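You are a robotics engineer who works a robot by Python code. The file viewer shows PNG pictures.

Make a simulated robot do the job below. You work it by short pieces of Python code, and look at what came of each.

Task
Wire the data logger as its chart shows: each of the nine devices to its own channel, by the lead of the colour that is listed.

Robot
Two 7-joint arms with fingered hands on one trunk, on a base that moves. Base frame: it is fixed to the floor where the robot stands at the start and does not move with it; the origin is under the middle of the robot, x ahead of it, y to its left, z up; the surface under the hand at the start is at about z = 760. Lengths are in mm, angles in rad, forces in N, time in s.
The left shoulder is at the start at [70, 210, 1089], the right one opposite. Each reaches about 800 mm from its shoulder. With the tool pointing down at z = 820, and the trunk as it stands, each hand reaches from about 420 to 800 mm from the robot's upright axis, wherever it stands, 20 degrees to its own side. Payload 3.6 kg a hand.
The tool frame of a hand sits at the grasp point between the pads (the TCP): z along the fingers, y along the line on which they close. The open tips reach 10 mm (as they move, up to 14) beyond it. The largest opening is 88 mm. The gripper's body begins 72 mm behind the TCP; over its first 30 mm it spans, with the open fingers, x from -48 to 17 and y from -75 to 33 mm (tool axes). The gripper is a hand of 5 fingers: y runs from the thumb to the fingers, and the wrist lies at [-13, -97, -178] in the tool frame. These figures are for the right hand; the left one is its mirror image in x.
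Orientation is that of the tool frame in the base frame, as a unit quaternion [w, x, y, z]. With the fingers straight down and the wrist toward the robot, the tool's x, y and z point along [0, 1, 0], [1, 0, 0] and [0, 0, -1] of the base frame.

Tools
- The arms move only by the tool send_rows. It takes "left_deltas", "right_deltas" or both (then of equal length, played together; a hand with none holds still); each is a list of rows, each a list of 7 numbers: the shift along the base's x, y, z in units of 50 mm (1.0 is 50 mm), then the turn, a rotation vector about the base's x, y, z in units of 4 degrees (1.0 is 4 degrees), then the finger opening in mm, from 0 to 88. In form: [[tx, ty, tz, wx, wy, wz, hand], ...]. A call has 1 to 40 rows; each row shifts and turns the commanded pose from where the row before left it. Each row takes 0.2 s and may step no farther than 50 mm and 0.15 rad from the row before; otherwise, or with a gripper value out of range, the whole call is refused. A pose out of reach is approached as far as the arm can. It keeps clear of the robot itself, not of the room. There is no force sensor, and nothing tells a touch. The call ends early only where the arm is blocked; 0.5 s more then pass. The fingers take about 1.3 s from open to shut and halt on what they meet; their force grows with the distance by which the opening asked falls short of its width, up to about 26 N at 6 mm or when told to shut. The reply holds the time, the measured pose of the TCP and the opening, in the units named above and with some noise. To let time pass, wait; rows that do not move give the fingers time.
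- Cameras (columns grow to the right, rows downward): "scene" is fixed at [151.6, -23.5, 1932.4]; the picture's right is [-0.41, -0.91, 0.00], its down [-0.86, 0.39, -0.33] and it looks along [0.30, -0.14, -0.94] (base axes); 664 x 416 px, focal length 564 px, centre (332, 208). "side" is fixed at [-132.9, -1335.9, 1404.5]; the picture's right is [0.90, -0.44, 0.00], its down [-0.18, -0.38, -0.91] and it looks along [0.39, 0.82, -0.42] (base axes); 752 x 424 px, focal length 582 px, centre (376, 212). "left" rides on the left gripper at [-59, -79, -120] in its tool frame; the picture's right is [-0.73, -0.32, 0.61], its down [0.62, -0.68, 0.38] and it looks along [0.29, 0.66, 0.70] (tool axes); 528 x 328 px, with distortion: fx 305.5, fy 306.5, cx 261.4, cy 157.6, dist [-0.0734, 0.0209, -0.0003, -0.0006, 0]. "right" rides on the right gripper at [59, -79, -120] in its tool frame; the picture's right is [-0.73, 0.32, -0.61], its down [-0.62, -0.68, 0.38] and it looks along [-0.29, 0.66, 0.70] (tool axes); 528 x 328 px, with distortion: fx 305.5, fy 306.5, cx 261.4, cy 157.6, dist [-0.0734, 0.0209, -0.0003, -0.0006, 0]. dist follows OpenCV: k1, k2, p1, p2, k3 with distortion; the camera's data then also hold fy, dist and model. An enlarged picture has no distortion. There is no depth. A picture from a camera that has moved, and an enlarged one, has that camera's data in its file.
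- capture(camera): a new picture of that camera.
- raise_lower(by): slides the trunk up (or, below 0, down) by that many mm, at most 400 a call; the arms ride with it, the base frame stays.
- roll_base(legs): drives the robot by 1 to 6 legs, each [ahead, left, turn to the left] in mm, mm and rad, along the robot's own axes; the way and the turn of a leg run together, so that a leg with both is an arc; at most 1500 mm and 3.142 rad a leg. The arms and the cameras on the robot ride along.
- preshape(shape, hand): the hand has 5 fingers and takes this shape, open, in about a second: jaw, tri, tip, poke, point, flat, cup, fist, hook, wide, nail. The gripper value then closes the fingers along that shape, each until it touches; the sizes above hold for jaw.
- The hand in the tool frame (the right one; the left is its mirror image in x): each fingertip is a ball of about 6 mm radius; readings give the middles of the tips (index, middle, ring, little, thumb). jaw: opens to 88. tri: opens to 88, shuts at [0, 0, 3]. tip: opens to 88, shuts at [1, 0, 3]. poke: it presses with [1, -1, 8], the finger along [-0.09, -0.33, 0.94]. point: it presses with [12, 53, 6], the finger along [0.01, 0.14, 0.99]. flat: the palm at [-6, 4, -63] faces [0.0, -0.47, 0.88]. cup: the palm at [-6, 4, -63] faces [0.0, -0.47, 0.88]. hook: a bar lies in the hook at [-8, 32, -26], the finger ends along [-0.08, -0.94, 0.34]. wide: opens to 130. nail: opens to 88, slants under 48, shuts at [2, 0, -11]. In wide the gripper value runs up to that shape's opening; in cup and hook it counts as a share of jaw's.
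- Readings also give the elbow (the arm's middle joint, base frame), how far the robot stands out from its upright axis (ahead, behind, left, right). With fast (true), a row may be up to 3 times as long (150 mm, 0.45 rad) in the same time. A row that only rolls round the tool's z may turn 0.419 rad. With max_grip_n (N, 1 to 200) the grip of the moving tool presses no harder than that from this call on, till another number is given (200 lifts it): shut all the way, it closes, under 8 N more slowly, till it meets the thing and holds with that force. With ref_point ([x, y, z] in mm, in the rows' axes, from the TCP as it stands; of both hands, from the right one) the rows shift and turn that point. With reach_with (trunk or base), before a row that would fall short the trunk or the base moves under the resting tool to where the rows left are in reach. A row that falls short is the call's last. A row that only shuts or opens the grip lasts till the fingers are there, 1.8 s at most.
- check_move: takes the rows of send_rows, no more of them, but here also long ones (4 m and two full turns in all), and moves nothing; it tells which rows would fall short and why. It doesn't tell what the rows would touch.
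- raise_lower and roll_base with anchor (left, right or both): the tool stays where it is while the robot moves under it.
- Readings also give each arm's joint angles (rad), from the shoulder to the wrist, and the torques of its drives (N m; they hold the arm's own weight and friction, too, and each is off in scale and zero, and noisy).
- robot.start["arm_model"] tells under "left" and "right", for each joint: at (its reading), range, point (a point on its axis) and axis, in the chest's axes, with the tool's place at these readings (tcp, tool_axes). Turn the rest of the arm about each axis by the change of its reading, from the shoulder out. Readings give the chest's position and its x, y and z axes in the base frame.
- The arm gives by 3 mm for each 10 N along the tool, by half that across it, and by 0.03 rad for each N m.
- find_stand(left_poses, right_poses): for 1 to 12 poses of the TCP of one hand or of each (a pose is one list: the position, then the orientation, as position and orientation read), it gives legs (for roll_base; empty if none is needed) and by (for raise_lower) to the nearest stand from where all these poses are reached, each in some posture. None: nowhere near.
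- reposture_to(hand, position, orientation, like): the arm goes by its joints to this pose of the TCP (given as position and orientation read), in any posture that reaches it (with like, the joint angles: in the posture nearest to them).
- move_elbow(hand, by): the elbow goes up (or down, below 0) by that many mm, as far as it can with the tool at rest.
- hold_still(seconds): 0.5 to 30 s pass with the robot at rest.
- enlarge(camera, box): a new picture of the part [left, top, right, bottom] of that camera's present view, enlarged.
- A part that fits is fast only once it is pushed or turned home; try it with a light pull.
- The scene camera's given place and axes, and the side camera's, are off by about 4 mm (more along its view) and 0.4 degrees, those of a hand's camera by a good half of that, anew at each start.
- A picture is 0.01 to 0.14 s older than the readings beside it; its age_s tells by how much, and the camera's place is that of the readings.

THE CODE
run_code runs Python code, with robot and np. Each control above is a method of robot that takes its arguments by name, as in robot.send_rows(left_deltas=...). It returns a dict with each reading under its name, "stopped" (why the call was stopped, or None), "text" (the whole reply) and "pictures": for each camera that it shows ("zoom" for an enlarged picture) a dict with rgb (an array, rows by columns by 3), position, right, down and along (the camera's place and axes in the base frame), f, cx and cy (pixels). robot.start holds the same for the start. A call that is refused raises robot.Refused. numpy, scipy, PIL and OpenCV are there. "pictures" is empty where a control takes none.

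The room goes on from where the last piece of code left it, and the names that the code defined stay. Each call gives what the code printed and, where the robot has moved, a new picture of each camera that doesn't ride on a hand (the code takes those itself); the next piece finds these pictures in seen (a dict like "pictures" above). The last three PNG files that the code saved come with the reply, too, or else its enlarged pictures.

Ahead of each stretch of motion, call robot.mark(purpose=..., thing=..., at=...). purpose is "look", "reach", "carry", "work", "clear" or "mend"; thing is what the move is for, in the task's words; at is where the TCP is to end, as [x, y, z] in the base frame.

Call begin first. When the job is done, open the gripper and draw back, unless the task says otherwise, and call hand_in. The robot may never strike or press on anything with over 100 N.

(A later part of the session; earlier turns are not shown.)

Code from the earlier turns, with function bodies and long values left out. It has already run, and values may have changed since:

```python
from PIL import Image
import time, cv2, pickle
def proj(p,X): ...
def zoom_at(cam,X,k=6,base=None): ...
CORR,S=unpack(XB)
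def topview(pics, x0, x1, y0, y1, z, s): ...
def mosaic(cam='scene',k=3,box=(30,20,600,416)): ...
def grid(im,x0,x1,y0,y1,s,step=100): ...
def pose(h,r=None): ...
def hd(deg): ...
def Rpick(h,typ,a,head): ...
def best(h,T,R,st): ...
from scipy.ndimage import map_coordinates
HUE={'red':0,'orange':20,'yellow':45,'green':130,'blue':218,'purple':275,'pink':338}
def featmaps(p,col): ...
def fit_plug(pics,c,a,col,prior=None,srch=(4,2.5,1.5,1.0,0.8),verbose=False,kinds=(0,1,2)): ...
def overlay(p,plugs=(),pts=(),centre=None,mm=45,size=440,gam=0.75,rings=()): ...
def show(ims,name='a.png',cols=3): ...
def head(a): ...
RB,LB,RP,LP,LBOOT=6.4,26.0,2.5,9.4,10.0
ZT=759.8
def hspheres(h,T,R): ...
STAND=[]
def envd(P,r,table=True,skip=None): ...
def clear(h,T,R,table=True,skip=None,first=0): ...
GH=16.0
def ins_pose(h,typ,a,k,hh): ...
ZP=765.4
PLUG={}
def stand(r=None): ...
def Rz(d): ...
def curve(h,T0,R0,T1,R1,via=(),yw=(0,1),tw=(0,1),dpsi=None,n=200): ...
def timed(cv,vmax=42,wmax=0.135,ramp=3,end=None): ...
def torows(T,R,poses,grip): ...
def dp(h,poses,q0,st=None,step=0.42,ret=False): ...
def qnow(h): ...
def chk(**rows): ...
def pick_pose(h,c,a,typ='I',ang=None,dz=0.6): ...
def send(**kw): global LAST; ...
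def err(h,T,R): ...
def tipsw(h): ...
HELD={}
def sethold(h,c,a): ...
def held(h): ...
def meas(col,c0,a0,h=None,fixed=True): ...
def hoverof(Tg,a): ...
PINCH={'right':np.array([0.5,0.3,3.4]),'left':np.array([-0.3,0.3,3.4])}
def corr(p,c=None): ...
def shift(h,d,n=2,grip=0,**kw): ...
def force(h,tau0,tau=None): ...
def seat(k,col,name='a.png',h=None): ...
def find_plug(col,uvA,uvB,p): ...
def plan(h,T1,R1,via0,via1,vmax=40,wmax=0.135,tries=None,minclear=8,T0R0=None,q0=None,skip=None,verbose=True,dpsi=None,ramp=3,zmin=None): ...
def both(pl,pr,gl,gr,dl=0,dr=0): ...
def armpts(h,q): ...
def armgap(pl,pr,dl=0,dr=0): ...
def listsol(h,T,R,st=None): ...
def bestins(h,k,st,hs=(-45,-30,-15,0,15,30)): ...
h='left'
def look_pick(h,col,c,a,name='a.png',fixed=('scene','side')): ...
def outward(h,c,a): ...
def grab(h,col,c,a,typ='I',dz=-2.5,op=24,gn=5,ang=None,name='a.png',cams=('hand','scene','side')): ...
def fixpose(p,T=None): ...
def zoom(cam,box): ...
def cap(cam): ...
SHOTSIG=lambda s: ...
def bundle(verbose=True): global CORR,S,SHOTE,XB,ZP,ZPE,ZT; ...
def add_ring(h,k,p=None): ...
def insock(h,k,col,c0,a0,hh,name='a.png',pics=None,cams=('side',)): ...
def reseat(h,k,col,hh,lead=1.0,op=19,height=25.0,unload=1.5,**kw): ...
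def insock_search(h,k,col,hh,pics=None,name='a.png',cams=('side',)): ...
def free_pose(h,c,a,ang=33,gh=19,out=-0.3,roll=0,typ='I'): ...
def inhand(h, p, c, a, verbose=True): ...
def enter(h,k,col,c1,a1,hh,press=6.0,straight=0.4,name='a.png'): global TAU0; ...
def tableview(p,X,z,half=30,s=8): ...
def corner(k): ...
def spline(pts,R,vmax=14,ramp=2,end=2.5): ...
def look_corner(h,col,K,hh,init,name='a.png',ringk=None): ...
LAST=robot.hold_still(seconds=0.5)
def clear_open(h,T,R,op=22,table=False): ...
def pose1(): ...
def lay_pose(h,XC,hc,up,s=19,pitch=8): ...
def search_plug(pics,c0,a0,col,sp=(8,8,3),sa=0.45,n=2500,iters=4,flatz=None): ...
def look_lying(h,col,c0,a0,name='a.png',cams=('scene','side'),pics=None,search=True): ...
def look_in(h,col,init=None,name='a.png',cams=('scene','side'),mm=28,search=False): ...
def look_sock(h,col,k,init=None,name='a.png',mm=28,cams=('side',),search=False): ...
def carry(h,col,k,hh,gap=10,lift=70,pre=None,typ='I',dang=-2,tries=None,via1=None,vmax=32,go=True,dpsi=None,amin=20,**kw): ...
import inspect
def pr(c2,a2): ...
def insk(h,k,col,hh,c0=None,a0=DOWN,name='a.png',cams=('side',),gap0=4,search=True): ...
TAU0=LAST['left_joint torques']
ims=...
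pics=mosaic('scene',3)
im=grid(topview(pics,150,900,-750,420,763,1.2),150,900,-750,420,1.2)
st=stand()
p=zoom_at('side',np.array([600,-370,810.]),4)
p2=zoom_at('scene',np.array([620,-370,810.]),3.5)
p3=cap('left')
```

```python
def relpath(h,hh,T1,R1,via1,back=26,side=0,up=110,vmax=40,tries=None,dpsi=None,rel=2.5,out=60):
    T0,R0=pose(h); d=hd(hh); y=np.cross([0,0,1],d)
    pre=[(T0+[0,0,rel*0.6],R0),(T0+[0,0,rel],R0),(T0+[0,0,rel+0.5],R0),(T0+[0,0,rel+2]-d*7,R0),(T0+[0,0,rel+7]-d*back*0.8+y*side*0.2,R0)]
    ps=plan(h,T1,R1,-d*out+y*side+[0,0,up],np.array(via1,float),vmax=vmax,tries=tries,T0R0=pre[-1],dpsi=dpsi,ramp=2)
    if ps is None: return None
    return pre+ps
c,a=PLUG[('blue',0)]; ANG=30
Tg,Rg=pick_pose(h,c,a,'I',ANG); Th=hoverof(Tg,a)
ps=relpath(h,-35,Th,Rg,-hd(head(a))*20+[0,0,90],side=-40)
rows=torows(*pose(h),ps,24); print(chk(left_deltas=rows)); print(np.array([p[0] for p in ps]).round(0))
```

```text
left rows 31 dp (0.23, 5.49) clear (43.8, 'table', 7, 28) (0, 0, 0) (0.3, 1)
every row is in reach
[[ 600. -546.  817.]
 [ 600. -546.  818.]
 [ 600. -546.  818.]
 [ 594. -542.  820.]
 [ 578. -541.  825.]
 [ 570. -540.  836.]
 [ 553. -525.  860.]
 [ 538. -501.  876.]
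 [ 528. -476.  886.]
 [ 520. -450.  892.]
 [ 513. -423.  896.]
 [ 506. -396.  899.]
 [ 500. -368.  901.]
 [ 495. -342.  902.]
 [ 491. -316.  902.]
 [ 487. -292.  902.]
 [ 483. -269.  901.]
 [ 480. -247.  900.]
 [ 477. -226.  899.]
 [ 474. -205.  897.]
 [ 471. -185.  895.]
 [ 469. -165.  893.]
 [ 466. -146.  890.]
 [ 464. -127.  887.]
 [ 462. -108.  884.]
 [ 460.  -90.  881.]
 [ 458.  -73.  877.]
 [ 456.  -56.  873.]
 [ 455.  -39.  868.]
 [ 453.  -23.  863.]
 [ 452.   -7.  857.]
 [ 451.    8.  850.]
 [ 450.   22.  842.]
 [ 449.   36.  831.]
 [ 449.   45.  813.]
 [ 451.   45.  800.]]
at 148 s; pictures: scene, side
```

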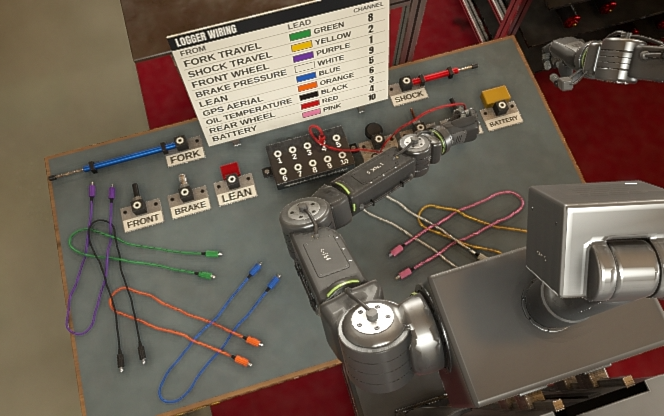

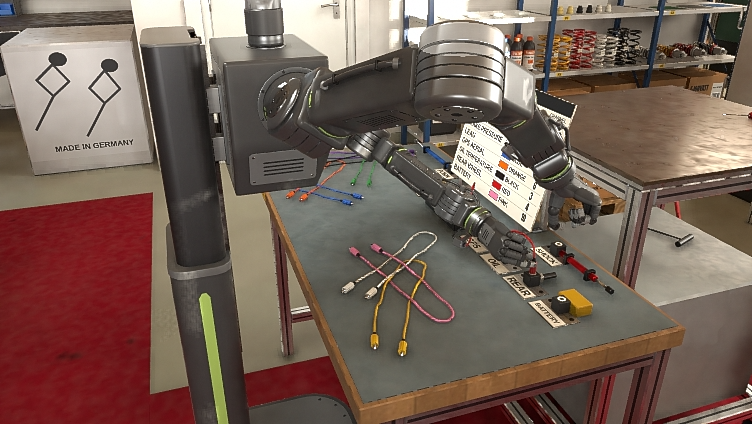

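```python
def letgo(h,hh,op=24,rel=2.5,back=28,up=10,side=0):
    T0,R0=pose(h); d=hd(hh); y=np.cross([0,0,1],d); T1=T0+[0,0,rel+up]-d*back+y*side; Ta=T0+[0,0,rel]
    ps=[(Ta,R0),(Ta,R0)]+[(Ta+(T1-Ta)*np.array([s,s,s*s]),R0) for s in (0.25,0.7,1.0)]
    robot.mark(purpose='clear',thing='plug',at=T1.round(0).tolist())
    send(**{h+'_deltas':torows(T0,R0,ps,op)},max_grip_n=9); HELD.pop(h,None)
def goto(h,T1,R1,via0,via1,thing,op=24,purpose='reach',go=True,at=None,gkw={},**kw):
    ps=plan(h,T1,R1,np.array(via0,float),np.array(via1,float),**kw)
    if ps is None: return None
    rows=torows(*pose(h),ps,op); s=chk(**{h+'_deltas':rows}); print(s)
    if go and s.endswith('every row is in reach'):
        robot.mark(purpose=purpose,thing=thing,at=np.round(T1 if at is None else at).tolist()); send(**{h+'_deltas':rows},**gkw); err(h,T1,R1); return True
    return False
letgo(h,-35,side=-4)
d=hd(-35); y=np.cross([0,0,1],d)
ok=goto(h,Th,Rg,-d*50-y*40+[0,0,110],-hd(head(a))*20+[0,0,90],'blue plug',at=Tg,wmax=0.145)
if ok: ch,ah=look_pick(h,'blue',c,a)
_=seat('rear','red',name='b.png')
```

```text
left rows 30 dp (0.23, 5.25) clear (39.4, 'table', 7, 27) (0, 0, 0) (0.3, 1)
every row is in reach
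left t=155.7 pos err [-0.35  0.06  1.46] rot err deg [-0.02  0.18 -0.19] open 22.8 q [ 0.8   1.81 -1.9   2.23 -0.69 -0.52  2.89] m=0.11 chest z 1165.9
fixed [466.89  14.53 766.41] -62.3 [52, 47] moved [-0.22 -0.02  0.26] | hand cam offset [-0.42 -0.73 -0.39] -62.3 [52]
rear red gap -0.3 dir [-0.01 -0.01 -1.  ] [41, 35]
at 156 s; pictures: scene, side, a.png, b.png
```

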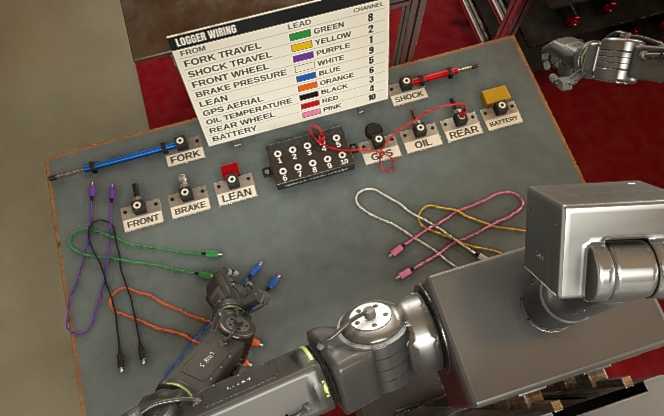

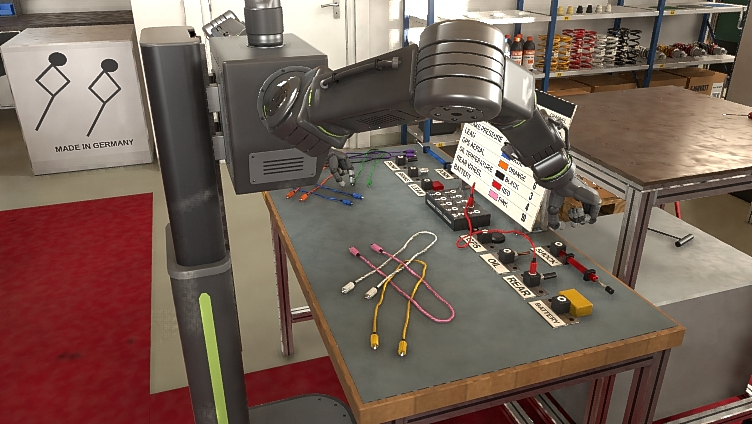

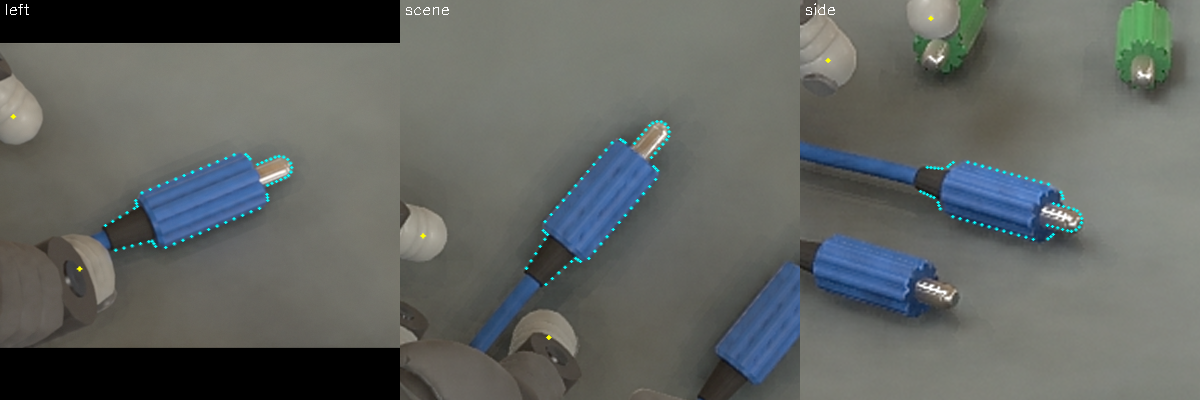

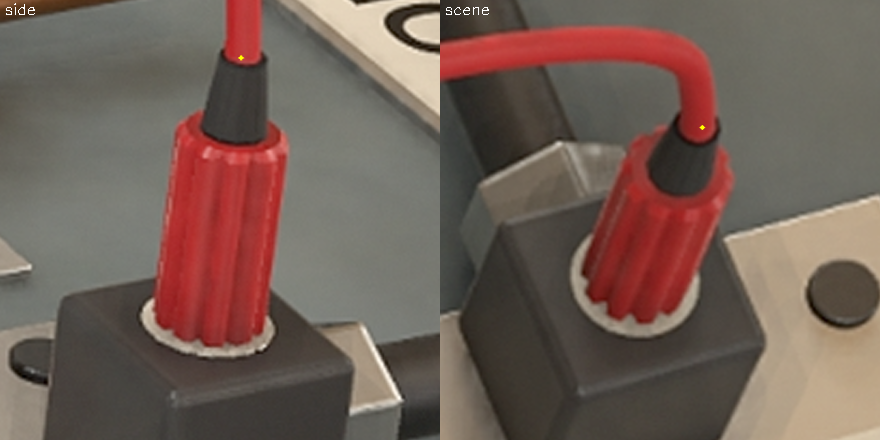

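```python
def descend(h,c,a,ang,dz=-1.5,op=24,gn=4,gh=17,typ='I'):
    Tg,Rg=pick_pose(h,np.r_[c[:2],ZP],a,typ,ang=ang,dz=dz); Tg=Tg-hd(head(a))*(gh-GH); T0,R0=pose(h)
    ps=timed(curve(h,T0,R0,Tg,Rg,via=[Tg+[0,0,16]-hd(head(a))*4]),vmax=16,ramp=1.6,end=3); 
    rows=torows(T0,R0,ps,op)+[[0,0,0,0,0,0,0]]; s=chk(**{h+'_deltas':rows}); assert s.endswith('every row is in reach'),s
    global TAU0; TAU0=LAST[h+'_joint torques']
    send(**{h+'_deltas':rows},max_grip_n=gn); err(h,Tg,Rg); print('F',force(h,TAU0),LAST[h+'_fingertips'][0],LAST[h+'_fingertips'][4])
descend(h,ch,ah,ANG)
cw,aw,pics=look_lying(h,'blue',ch,ah,search=False); _=inhand(h,pics[0],cw,aw)
```

```text
left t=157.7 pos err [1.26 1.76 2.22] rot err deg [ 0.43 -0.67  0.49] open 7.7 q [ 0.78  1.64 -1.91  2.17 -0.65 -0.66  2.87] m=0.13 chest z 1166.4
F [-1.23 -0.4  -6.24] [-1.2, 10.2, 4.0] [-0.9, -12.8, 3.0]
[35, 40, 29] [465.95  13.77 766.49] head -62.3 pitch 0.2 | centre raised 0.0, at pinch raised -0.0, tips over axis 1.0, sideways -0.9, above front 17.1
in hand: outward 2.6, pinch above front 17.2, angle 29.7, tips apart 23.0, reading error [-0.88 -0.28  1.6 ]
at 158 s; pictures: scene, side, a.png
```

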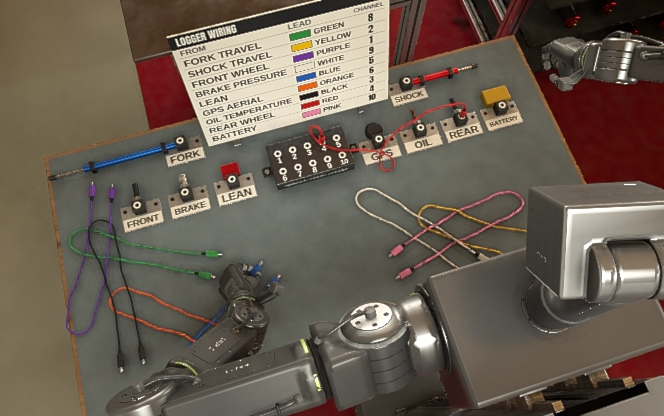

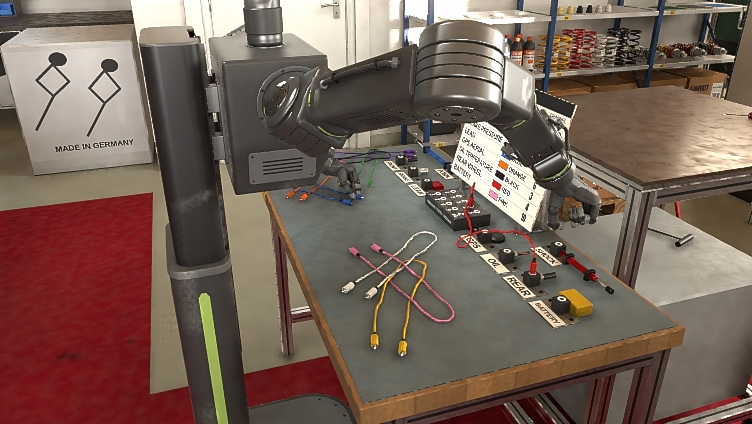

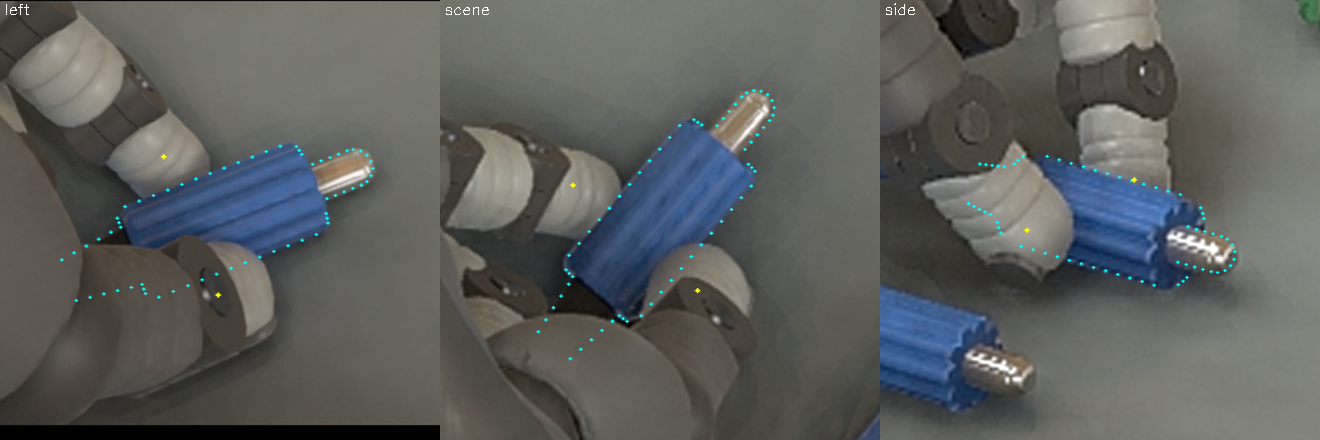

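```python
shift(h,[0,0,-5],n=2); print('F',force(h,TAU0))
cw,aw,pics=look_lying(h,'blue',cw,aw,search=False); _=inhand(h,pics[0],cw,aw)
```

```text
left t=159.1 pos err [-0.5  0.1  4.9] rot err deg [-0.08  0.02 -0.18] open 5.4 q [ 0.78  1.64 -1.91  2.17 -0.66 -0.66  2.88] m=0.12 chest z 1165.5
[-0.9, 9.4, 3.8] [-0.4, -12.1, 3.9] [-1.75, 4.08, -0.91, 0.89, 0.51, 0.32, -0.27]
F [-3.07 -0.3  -8.08]
[31, 45, 32] [464.9   13.51 766.37] head -61.2 pitch -1.3 | centre raised -0.1, at pinch raised -0.0, tips over axis 0.4, sideways -1.6, above front 17.3
in hand: outward 3.2, pinch above front 17.7, angle 31.3, tips apart 21.5, reading error [-1.56 -0.48  2.82]
at 159 s; pictures: scene, side, a.png
```

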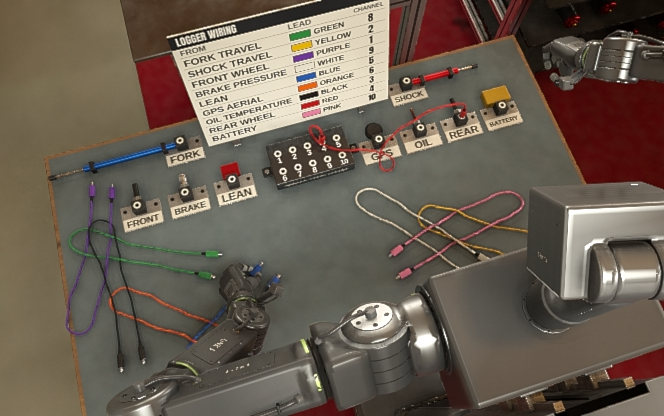

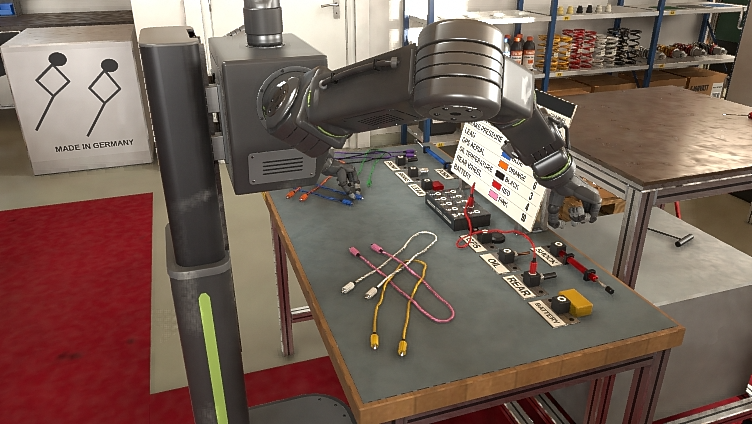

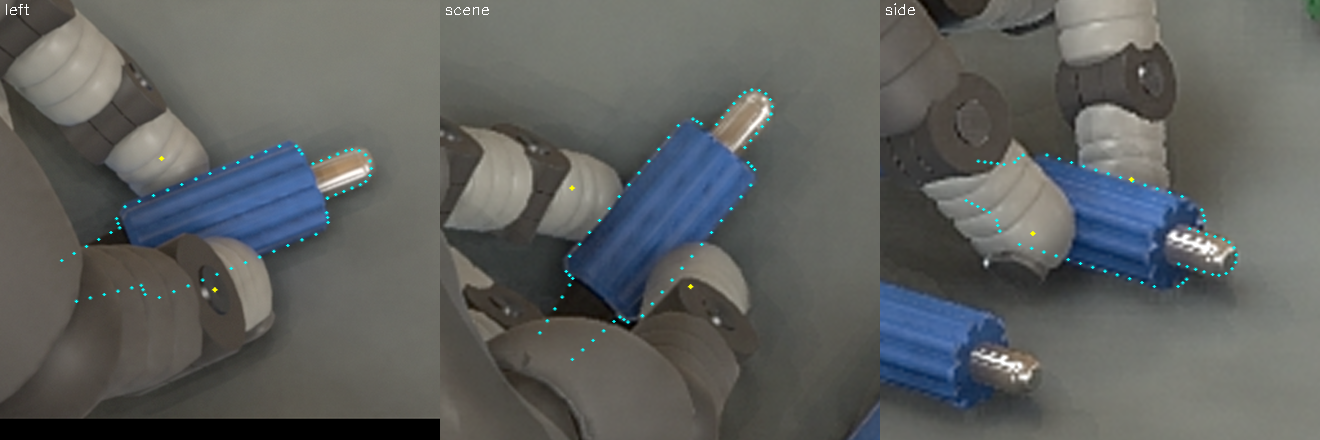

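```python
def cable_at(col,X0,hc,p,L=16,W=7,z=None):
    z=ZT+2 if z is None else z; q=corr(p); fb=featmaps(p,col)[0]; u=hd(hc); n=np.cross([0,0,1],u); X0=np.r_[X0[:2],z]; ss=np.arange(-L,L+0.1,2.); ts=np.arange(-W,W+0.01,0.1); out=[]
    for s in ss:
        uv=proj(q,X0+u*s+n*ts[:,None]); v=map_coordinates(fb,[uv[:,1],uv[:,0]],order=1,cval=0); lo,hi=np.percentile(v,15),v.max()
        if hi-lo<0.15: continue
        w=v>(lo+hi)/2; j=np.where(w)[0]
        if 25<len(j)<110 and j[-1]-j[0]<len(j)+6: out.append((s,ts[j].mean(),len(j)/10))
    if len(out)<5: print(p['cam'],'cable not seen',len(out)); return None
    o=np.array(out); k,b=np.polyfit(o[:,0],o[:,1],1); X=X0+n*b; print(p['cam'],len(o),X,'head %.1f'%(hc+np.degrees(np.arctan(k))),'width %.1f'%np.median(o[:,2]),'res %.2f'%np.std(o[:,1]-k*o[:,0]-b)); return X,hc+np.degrees(np.arctan(k))
X0=np.array([395.8,45,762]); pp=[zoom_at(cm,X0,k) for cm,k in (('scene',6),('side',6),('left',2))]
for p in pp: cable_at('blue',X0,-64,p)
show([overlay(p,[],pts=[X0],centre=X0,mm=50,size=440) for p in pp],'a.png')
```

```text
scene cable not seen 0
side 17 [396.96  45.57 762.09] head -54.3 width 9.0 res 0.19
left cable not seen 0
at 159 s; pictures: a.png
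```

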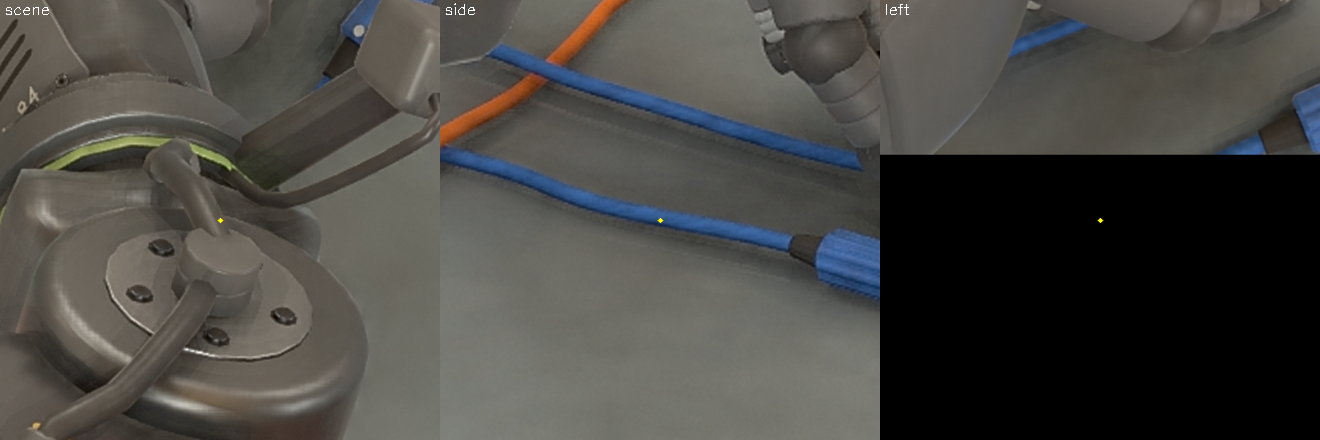

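```python
sethold(h,cw,aw)
def hop_poses(h,XC,hp,pressed=2.5,press=2.0,lift=8,vmax=22,z0=None):
    # pinch point over XC, plug heading hp; same height as now (tips on the table)
    T0,R0=pose(h); m=np.mean(tipsw(h),0); c,a=held(h); G=c+a*((m-c)@a); Rr=Rz(hp-head(a)); R1=Rr@R0
    T1=np.r_[XC[:2],G[2]]+Rr@(T0-G); Ts=T0-[0,0,pressed]; Te=T1-[0,0,press]
    cv=curve(h,Ts,R0,Te,R1,via=[T0+[0,0,lift*2.2],T1+[0,0,lift*2.4]],yw=(0.15,0.8),dpsi=hp-head(a))
    return Ts,timed(cv,vmax=vmax,ramp=2,end=3)
XC=np.array([395.8,45,762.5])
for hp in (-75,-62,-50,-42):
    Ts,ps=hop_poses(h,XC,hp,pressed=7.5); print(hp,len(ps),dp(h,ps,qnow(h)),chk(left_deltas=torows(Ts,pose(h)[1],ps,0)))
print(np.array([p[0] for p in ps]).round(1))
```

```text
in hand: centre [-4.11 -2.85  6.41] dir [-0.85  0.01  0.52] angle 31.3, y 0.8
-75 7 (-1, 6) every row is in reach
-62 7 (0.06, 3.36) every row is in reach
-50 7 (0.02, 4.88) every row is in reach
-42 7 (0.01, 7.13) every row is in reach
[[462.6  21.4 768.6]
 [451.1  26.2 778. ]
 [435.3  32.7 782.1]
 [419.5  39.1 782.3]
 [404.4  45.3 778.6]
 [396.9  48.4 772.1]
 [395.9  48.8 767.9]]
at 159 s; pictures: scene, side
```

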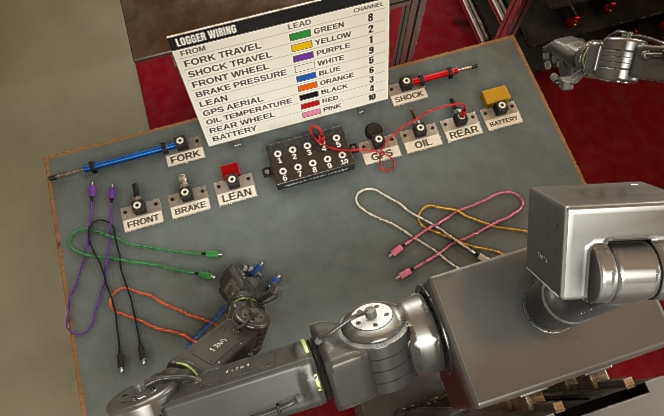

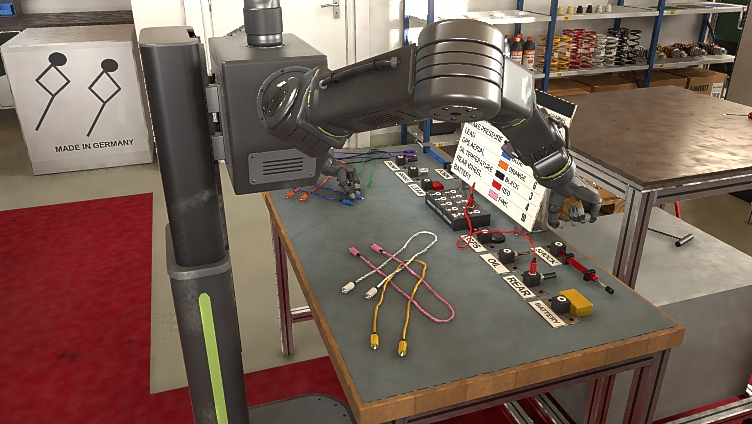

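```python
Ts,ps=hop_poses(h,XC,-53,pressed=7.5,press=2.0)
robot.mark(purpose='reach',thing='blue plug (seat it deeper in the pinch)',at=ps[-1][0].round(0).tolist())
send(left_deltas=torows(Ts,pose(h)[1],ps,0)); err(h,*ps[-1]); print('F',force(h,TAU0),LAST['left_fingertips'][0],LAST['left_fingertips'][4])
c_,a_=held(h); cw,aw,pics=look_lying(h,'blue',c_+[0,0,3],a_); _=inhand(h,pics[0],cw,aw)
```

```text
left t=160.9 pos err [-0.84 -0.41  2.7 ] rot err deg [ 0.01  0.33 -0.07] open 5.5 q [ 1.02  1.79 -2.33  2.26 -0.83 -0.77  3.01] m=-0.01 chest z 1161.3
F [-4.99 -0.31 -3.06] [-0.9, 9.4, 3.8] [-0.4, -12.1, 3.9]
[14, 6, 29] [401.    35.71 764.59] head -84.4 pitch 17.4 | centre raised -1.9, at pinch raised -4.5, tips over axis 5.6, sideways 2.4, above front 21.9
in hand: outward -0.1, pinch above front 24.9, angle 9.6, tips apart 21.5, reading error [ 3.57  1.39 -6.69]
at 161 s; pictures: scene, side, a.png
```

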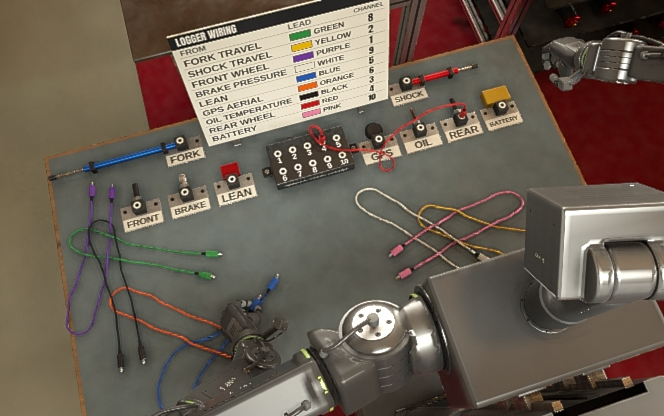

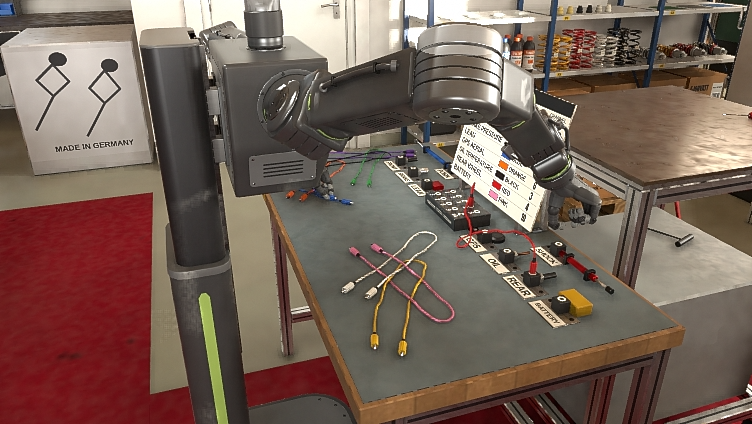

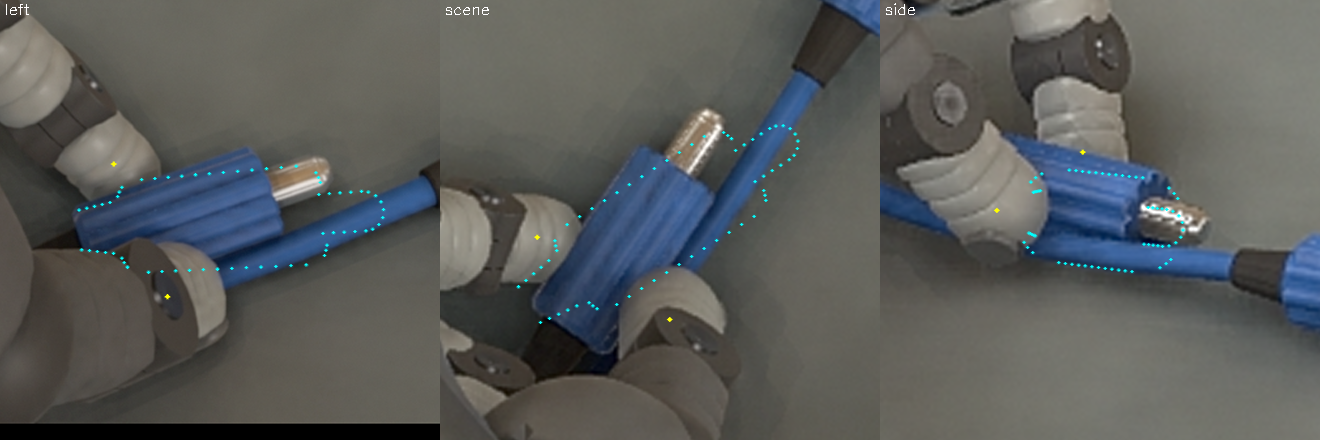

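```python
c_,a_=held(h)
def fit_held(h,col,pics,c0,a0,srch=(2,1.2,0.8),w=1.0):
    T,R=pose(h); m=np.mean(tipsw(h),0); y=R[:,1]
    def pr(c2,a2): return list((c2-c0)/(2.5/w))+list((a2-a0)/(0.1/w))
    return fit_plug(pics,c0,a0,col,prior=pr,srch=srch)
for dz in (0,1.5,3):
    cw,aw,info=fit_held(h,'blue',pics,c_+[0,0,dz],a_); print(cw,head(aw),aw[2],info); _=inhand(h,pics[0],cw,aw)
print(c_,head(a_))
for p in pics[:2]: cable_at('blue',np.array([407,23,0]),-62,p,L=8,z=765)
show([overlay(p,[(cw,aw)],pts=tipsw(h)+[np.array([395.8,45,762.5]),np.array([407,23,765])],mm=30) for p in pics],'a.png')
```

```text
[398.74  41.49 766.25] -56.36186283987124 0.02208480001182205 [38, 37, 18]
in hand: outward 1.6, pinch above front 17.7, angle 28.5, tips apart 21.5, reading error [-0.11 -0.05  0.21]
[398.74  41.5  766.24] -56.17874234350022 0.014418099622073997 [37, 38, 19]
in hand: outward 1.6, pinch above front 17.8, angle 29.0, tips apart 21.5, reading error [-0.12 -0.06  0.23]
[398.35  41.56 767.87] -54.84859995602734 -0.11024108246719601 [22, 35, 21]
in hand: outward 0.1, pinch above front 17.6, angle 36.1, tips apart 21.5, reading error [-0.47 -0.23  0.89]
[397.5   41.19 767.06] -53.08061864099098
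left 7 [402.61  20.67 765.  ] head -55.3 width 4.4 res 0.07
scene 8 [403.18  20.97 765.  ] head -54.7 width 4.2 res 0.03
at 161 s; pictures: a.png
```

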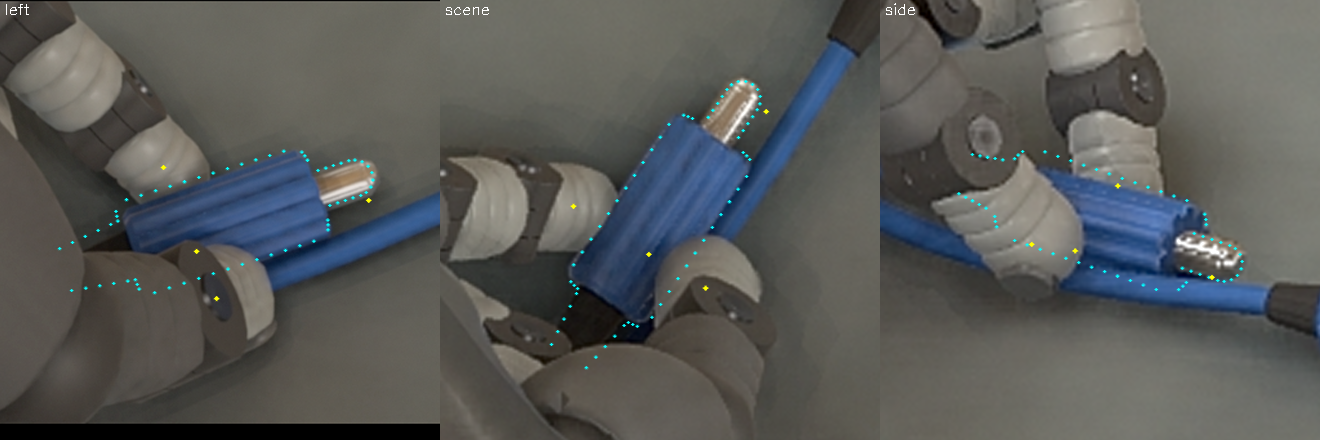

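```python
def cmask(p,col):
    im=cv2.GaussianBlur(p['rgb'].astype(np.float32)/255,(0,0),0.7); hsv=cv2.cvtColor(im,cv2.COLOR_RGB2HSV)
    if col in HUE:
        dh=np.abs((hsv[...,0]-HUE[col]+180)%360-180); return (dh<16)&(hsv[...,1]>(0.25 if col=='pink' else 0.55))&(hsv[...,2]>0.2)
    if col=='white': return (hsv[...,2]>0.6)&(hsv[...,1]<0.3)
    return hsv[...,2]<0.16
def cloud(col,box,pics,st=2.0):
    g=np.stack(np.meshgrid(*[np.arange(box[2*i],box[2*i+1],st) for i in range(3)],indexing='ij'),-1).reshape(-1,3)
    for group in pics:
        ok=np.zeros(len(g),bool)
        for p in group:
            m=cmask(p,col); uv=np.round(proj(corr(p),g)).astype(int); H,W=m.shape; i=(uv[:,0]>=0)&(uv[:,0]<W)&(uv[:,1]>=0)&(uv[:,1]<H); ok[i]|=m[uv[i,1],uv[i,0]]
        g=g[ok]
    return g
def plotcloud(gs,box,s=2.0,name='b.png'):
    im=np.full((int((box[1]-box[0])*s),int((box[3]-box[2])*s),3),40,np.uint8)
    for g in gs:
        g=g[np.argsort(g[:,2])]; cm=cv2.applyColorMap(np.clip((g[:,2]-760)/160*255,0,255).astype(np.uint8)[:,None],cv2.COLORMAP_JET)[:,0,::-1]
        for P,c in zip(g,cm): cv2.circle(im,(int((box[3]-P[1])*s),int((box[1]-P[0])*s)),2,tuple(int(v) for v in c),-1)
    for k in S:
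        u,v=int((box[3]-S[k][1])*s),int((box[1]-S[k][0])*s); cv2.circle(im,(u,v),int(7*s),(255,255,255),1); cv2.putText(im,k,(u+14,v+4),0,0.4,(255,255,255),1)
    im=grid(im,*box[:4],s,50); Image.fromarray(im).save(name)
Xr=np.array([620,-340,810.]); ps_=zoom_at('scene',Xr,3); pd_=zoom_at('side',Xr,4)
box=(520,740,-580,-160,760,930); g=cloud('red',box,[[ps_],[pd_]]); plotcloud([g],box)
X0=np.array([500,-255,762.]); pw=[zoom_at('scene',X0,4),zoom_at('side',X0,6)]
show([overlay(p,[],pts=[X0],centre=X0,mm=90,size=520) for p in pw]+[cv2.resize(pd_['rgb'][:,164:588],(520,520))],'a.png')
```

```text
at 161 s; pictures: b.png, a.png
```

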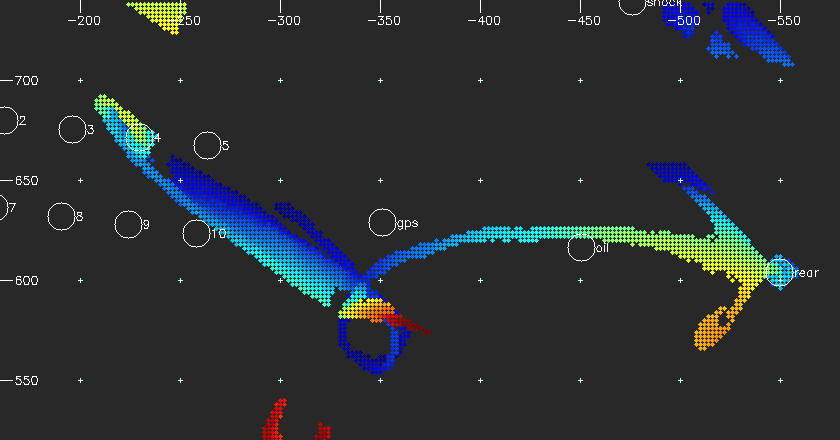

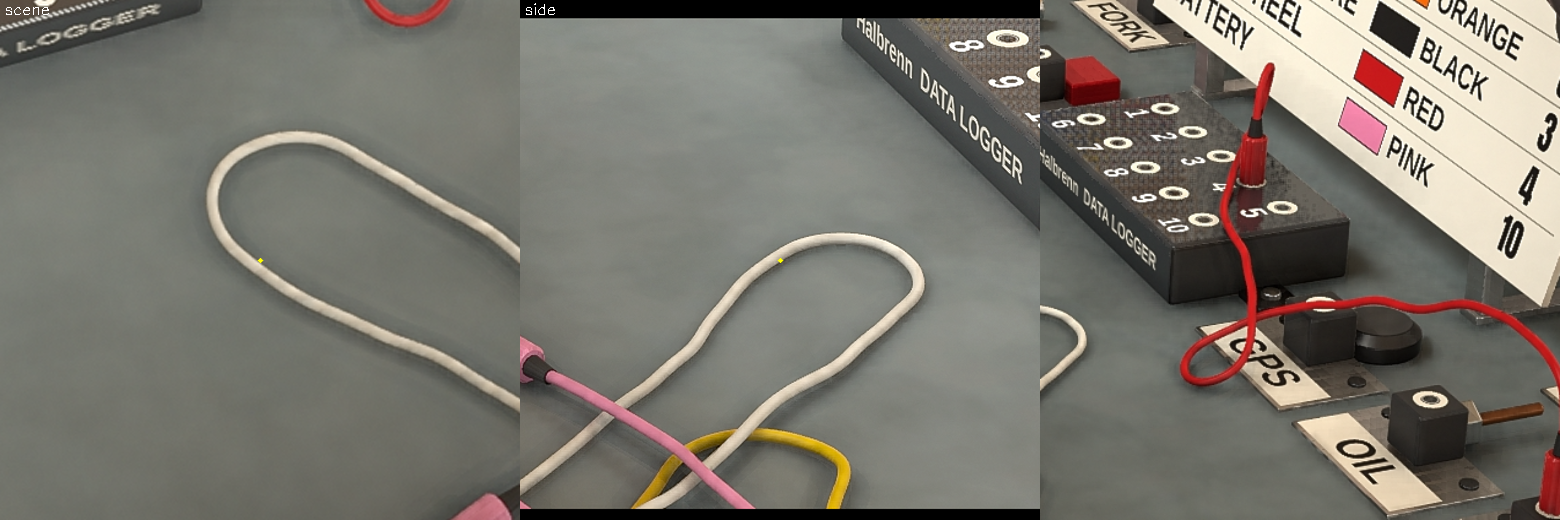

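```python
r=[cable_at('white',np.array([487,-262,0]),-147,p,L=12,W=9) for p in pw]
XC,hc=r[0]
cw,aw,info=fit_held(h,'blue',pics,c_,a_); ct,at,out,_=inhand(h,pics[0],cw,aw); HELD[h]=(ct,at)
def prop_pose(h,XC,hp,ang=30,up=0,behind=2.0,typ='I'):
    # tips on the table (+up); the plug's axis crosses XC 'behind' mm behind the pinch
    R=Rpick(h,typ,ang,hp); ct,at=HELD[h]; R=Rz(hp-head(R@at))@R; f=np.array(LAST[h+'_fingertips']); m=(f[0]+f[4])/2; G=ct+at*((m-ct)@at)
    T=np.r_[XC[:2],0]+hd(hp)*behind-R@G; T[2]=ZP+1.2+up-(R@PINCH[h])[2]; return T,R
for hp in (hc+28,hc+35):
    Tp,Rp=prop_pose(h,XC,hp,up=14); print(hp,Tp,clear(h,Tp-[0,0,14],Rp,table=False),best(h,Tp,Rp,stand()))
Tp,Rp=prop_pose(h,XC,hc+30,up=14)
ps=plan(h,Tp,Rp,np.array([10,-10,60]),np.array([0,0,45])-hd(hc+30)*15,vmax=36,minclear=0); print(np.array([p[0] for p in ps]).round(0)); print(chk(left_deltas=torows(*pose(h),ps,0)))
```

```text
scene 13 [ 485.83 -260.2   762.09] head -146.8 width 3.8 res 0.29
side 13 [ 485.73 -260.05  762.09] head -146.9 width 4.9 res 0.29
in hand: outward 1.6, pinch above front 17.7, angle 28.5, tips apart 21.5, reading error [-0.11 -0.05  0.21]
-118.83472417136241 [ 487.2  -260.29  784.48] (58.5, 'logger', 28) 0.3706410200673198
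-111.83472417136241 [ 487.2  -260.12  784.48] (64.8, 'logger', 27) 0.3259828717610538
left rows 14 dp (0.14, 4.31) clear (22.6, 'table', 7, 11) (0, 0, 0) (0, 0.7)
[[ 397.   46.  778.]
 [ 403.   35.  793.]
 [ 410.   15.  805.]
 [ 417.   -6.  812.]
 [ 425.  -29.  817.]
 [ 433.  -53.  820.]
 [ 441.  -79.  823.]
 [ 450. -109.  824.]
 [ 460. -143.  823.]
 [ 470. -177.  820.]
 [ 479. -211.  814.]
 [ 486. -241.  804.]
 [ 488. -256.  792.]
 [ 487. -260.  784.]]
every row is in reach
at 161 s; pictures: scene, side
```

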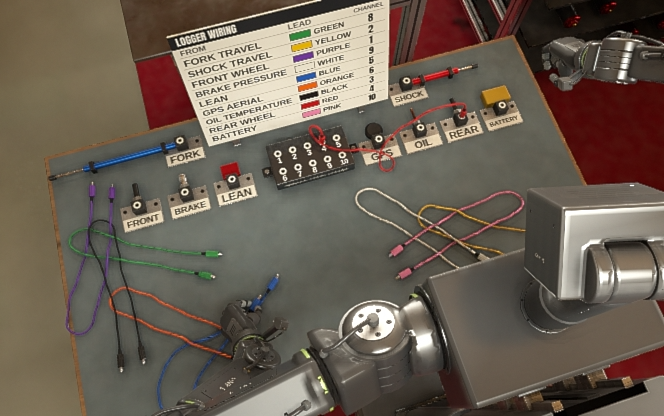

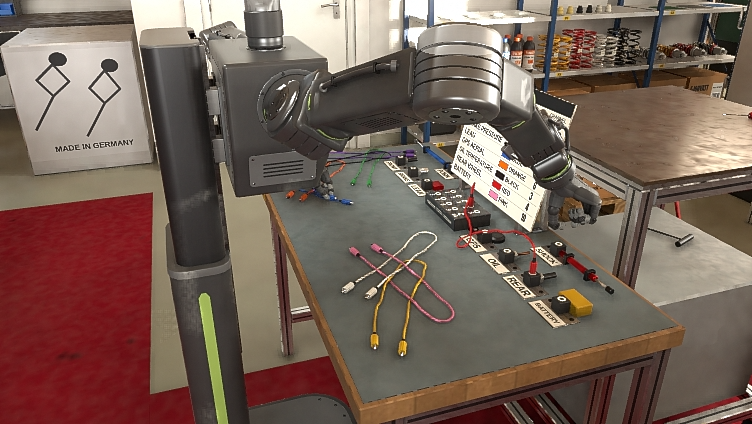

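```python
robot.mark(purpose='carry',thing='blue plug to channel 5',at=(S['5']+[0,0,18]).round(0).tolist())
send(left_deltas=torows(*pose(h),ps,0)); err(h,Tp,Rp); print(LAST['left_fingertips'][0],LAST['left_fingertips'][4])
cw,aw,out=look_in(h,'blue',search=True,mm=32)
```

```text
left t=164.4 pos err [ 2.   -1.36 -2.08] rot err deg [-0.12  0.37 -0.22] open 2.1 q [ 0.66  1.04 -1.4   2.13  0.48 -0.54  1.26] m=0.38 chest z 1163.2
[-0.7, 6.8, 3.9] [0.7, -13.2, 3.9]
in hand: outward 3.3, pinch above front 17.2, angle 26.8, tips apart 20.0, reading error [-0.43  0.31  0.98]
[37, 35] [35] world [ 482.82 -265.59  776.97] head -119.1 pitch 3.7
at 165 s; pictures: scene, side, a.png
```

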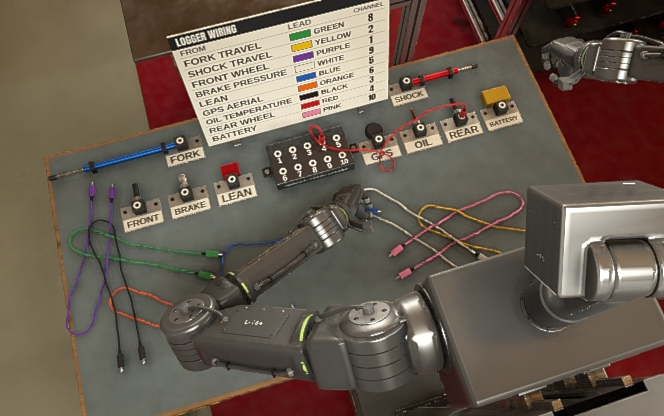

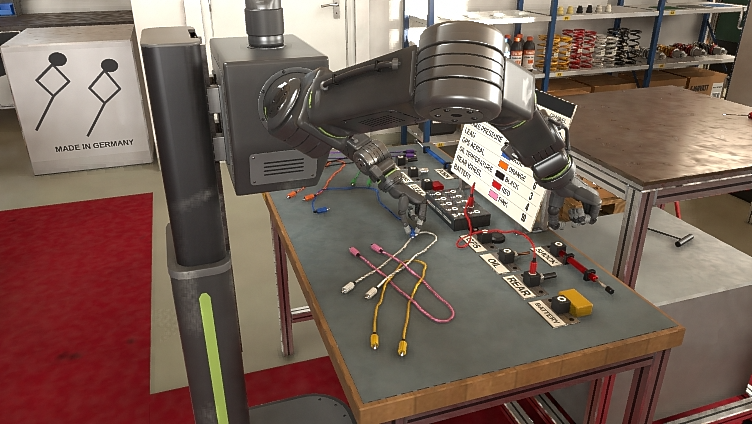

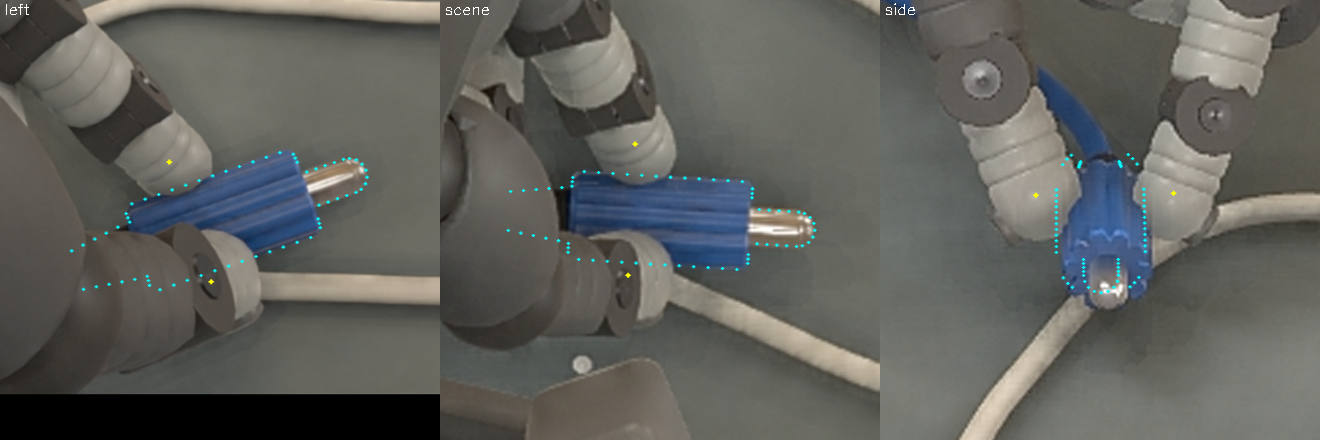

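```python
pics=[zoom_at('scene',cw),zoom_at('side',cw,8),zoom_at(h,cw,3)]
c3,a3,info=fit_plug(pics[:2],cw+[0.6,-0.4,-2],aw,'blue',prior=lambda c2,a2:[(a2[2]-aw[2])/0.1],srch=(2,1.2,0.8)); print(c3,head(a3),np.degrees(np.arcsin(a3[2])),info)
m=np.mean(tipsw(h),0); print(m)
def crossing(c,a,XC,hc,gh=17.2):
    G=c-a*(gh-LB/2); u=hd(head(a))[:2]; v=hd(hc)[:2]; s,t=np.linalg.solve(np.c_[u,-v],XC[:2]-G[:2]); return G,s
print(crossing(c3,a3,XC,hc))
show([overlay(p,[(c3,a3)],pts=tipsw(h),mm=25) for p in pics],'a.png')
```

```text
[ 483.24 -265.99  774.84] -118.16573426431677 4.907852940159936 [35, 33]
[ 485.46 -262.05  779.05]
(array([ 485.21, -262.31,  774.48]), np.float64(-2.9687171805636887))
at 165 s; pictures: a.png
```

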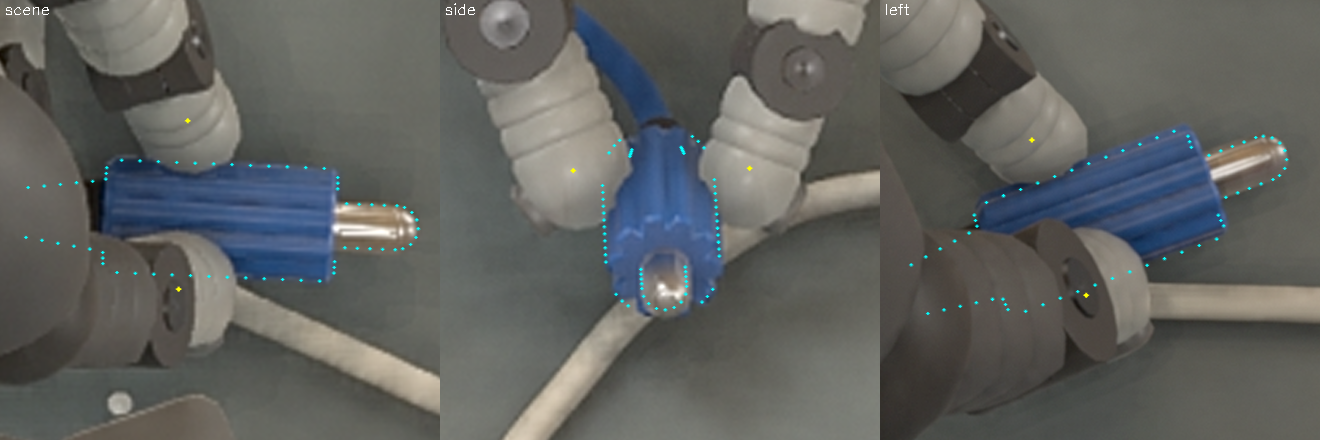

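```python
T0,R0=pose(h); TAU0=LAST['left_joint torques']; e=-hd(-118)*1.2
ds=[e+[0,0,-4],e+[0,0,-8.5],e+[0,0,-11.5],e+[0,0,-13.5]]
send(left_deltas=torows(T0,R0,[(T0+x,R0) for x in ds],0)); err(h,T0+ds[-1],R0); print('F',force(h,TAU0),LAST['left_fingertips'][0],LAST['left_fingertips'][4])
pics=[zoom_at('scene',c3-[0,0,5]),zoom_at('side',c3-[0,0,5],8),zoom_at(h,c3-[0,0,5],3)]
c4,a4=search_plug(pics,c3+e-[0,0,5],hd(-118),'blue',sp=(1.5,1.5,1.5),sa=0.2)
c4,a4,info=fit_plug(pics,c4,a4,'blue',srch=(3,2,1.2,0.8)); print(c4,head(a4),np.degrees(np.arcsin(a4[2])),info,np.mean(tipsw(h),0)); _=inhand(h,pics[2],c4,a4)
show([overlay(p,[(c4,a4)],pts=tipsw(h),mm=25) for p in pics],'a.png')
```

```text
left t=165.9 pos err [-1.36 -2.26  3.6 ] rot err deg [-0.22 -0.27  0.09] open 4.0 q [ 0.64  1.03 -1.39  2.1   0.46 -0.51  1.26] m=0.41 chest z 1165.0
F [-0.37  1.36 -5.7 ] [-1.2, 7.7, 3.7] [-3.3, -13.4, 3.4]
[ 482.08 -268.27  769.07] -116.09031669487877 4.208562185132694 [14, 23, 43] [ 484.26 -265.02  770.57]
in hand: outward 2.8, pinch above front 16.8, angle 26.1, tips apart 21.2, reading error [-0.44  0.33  0.98]
at 167 s; pictures: scene, side, a.png
```

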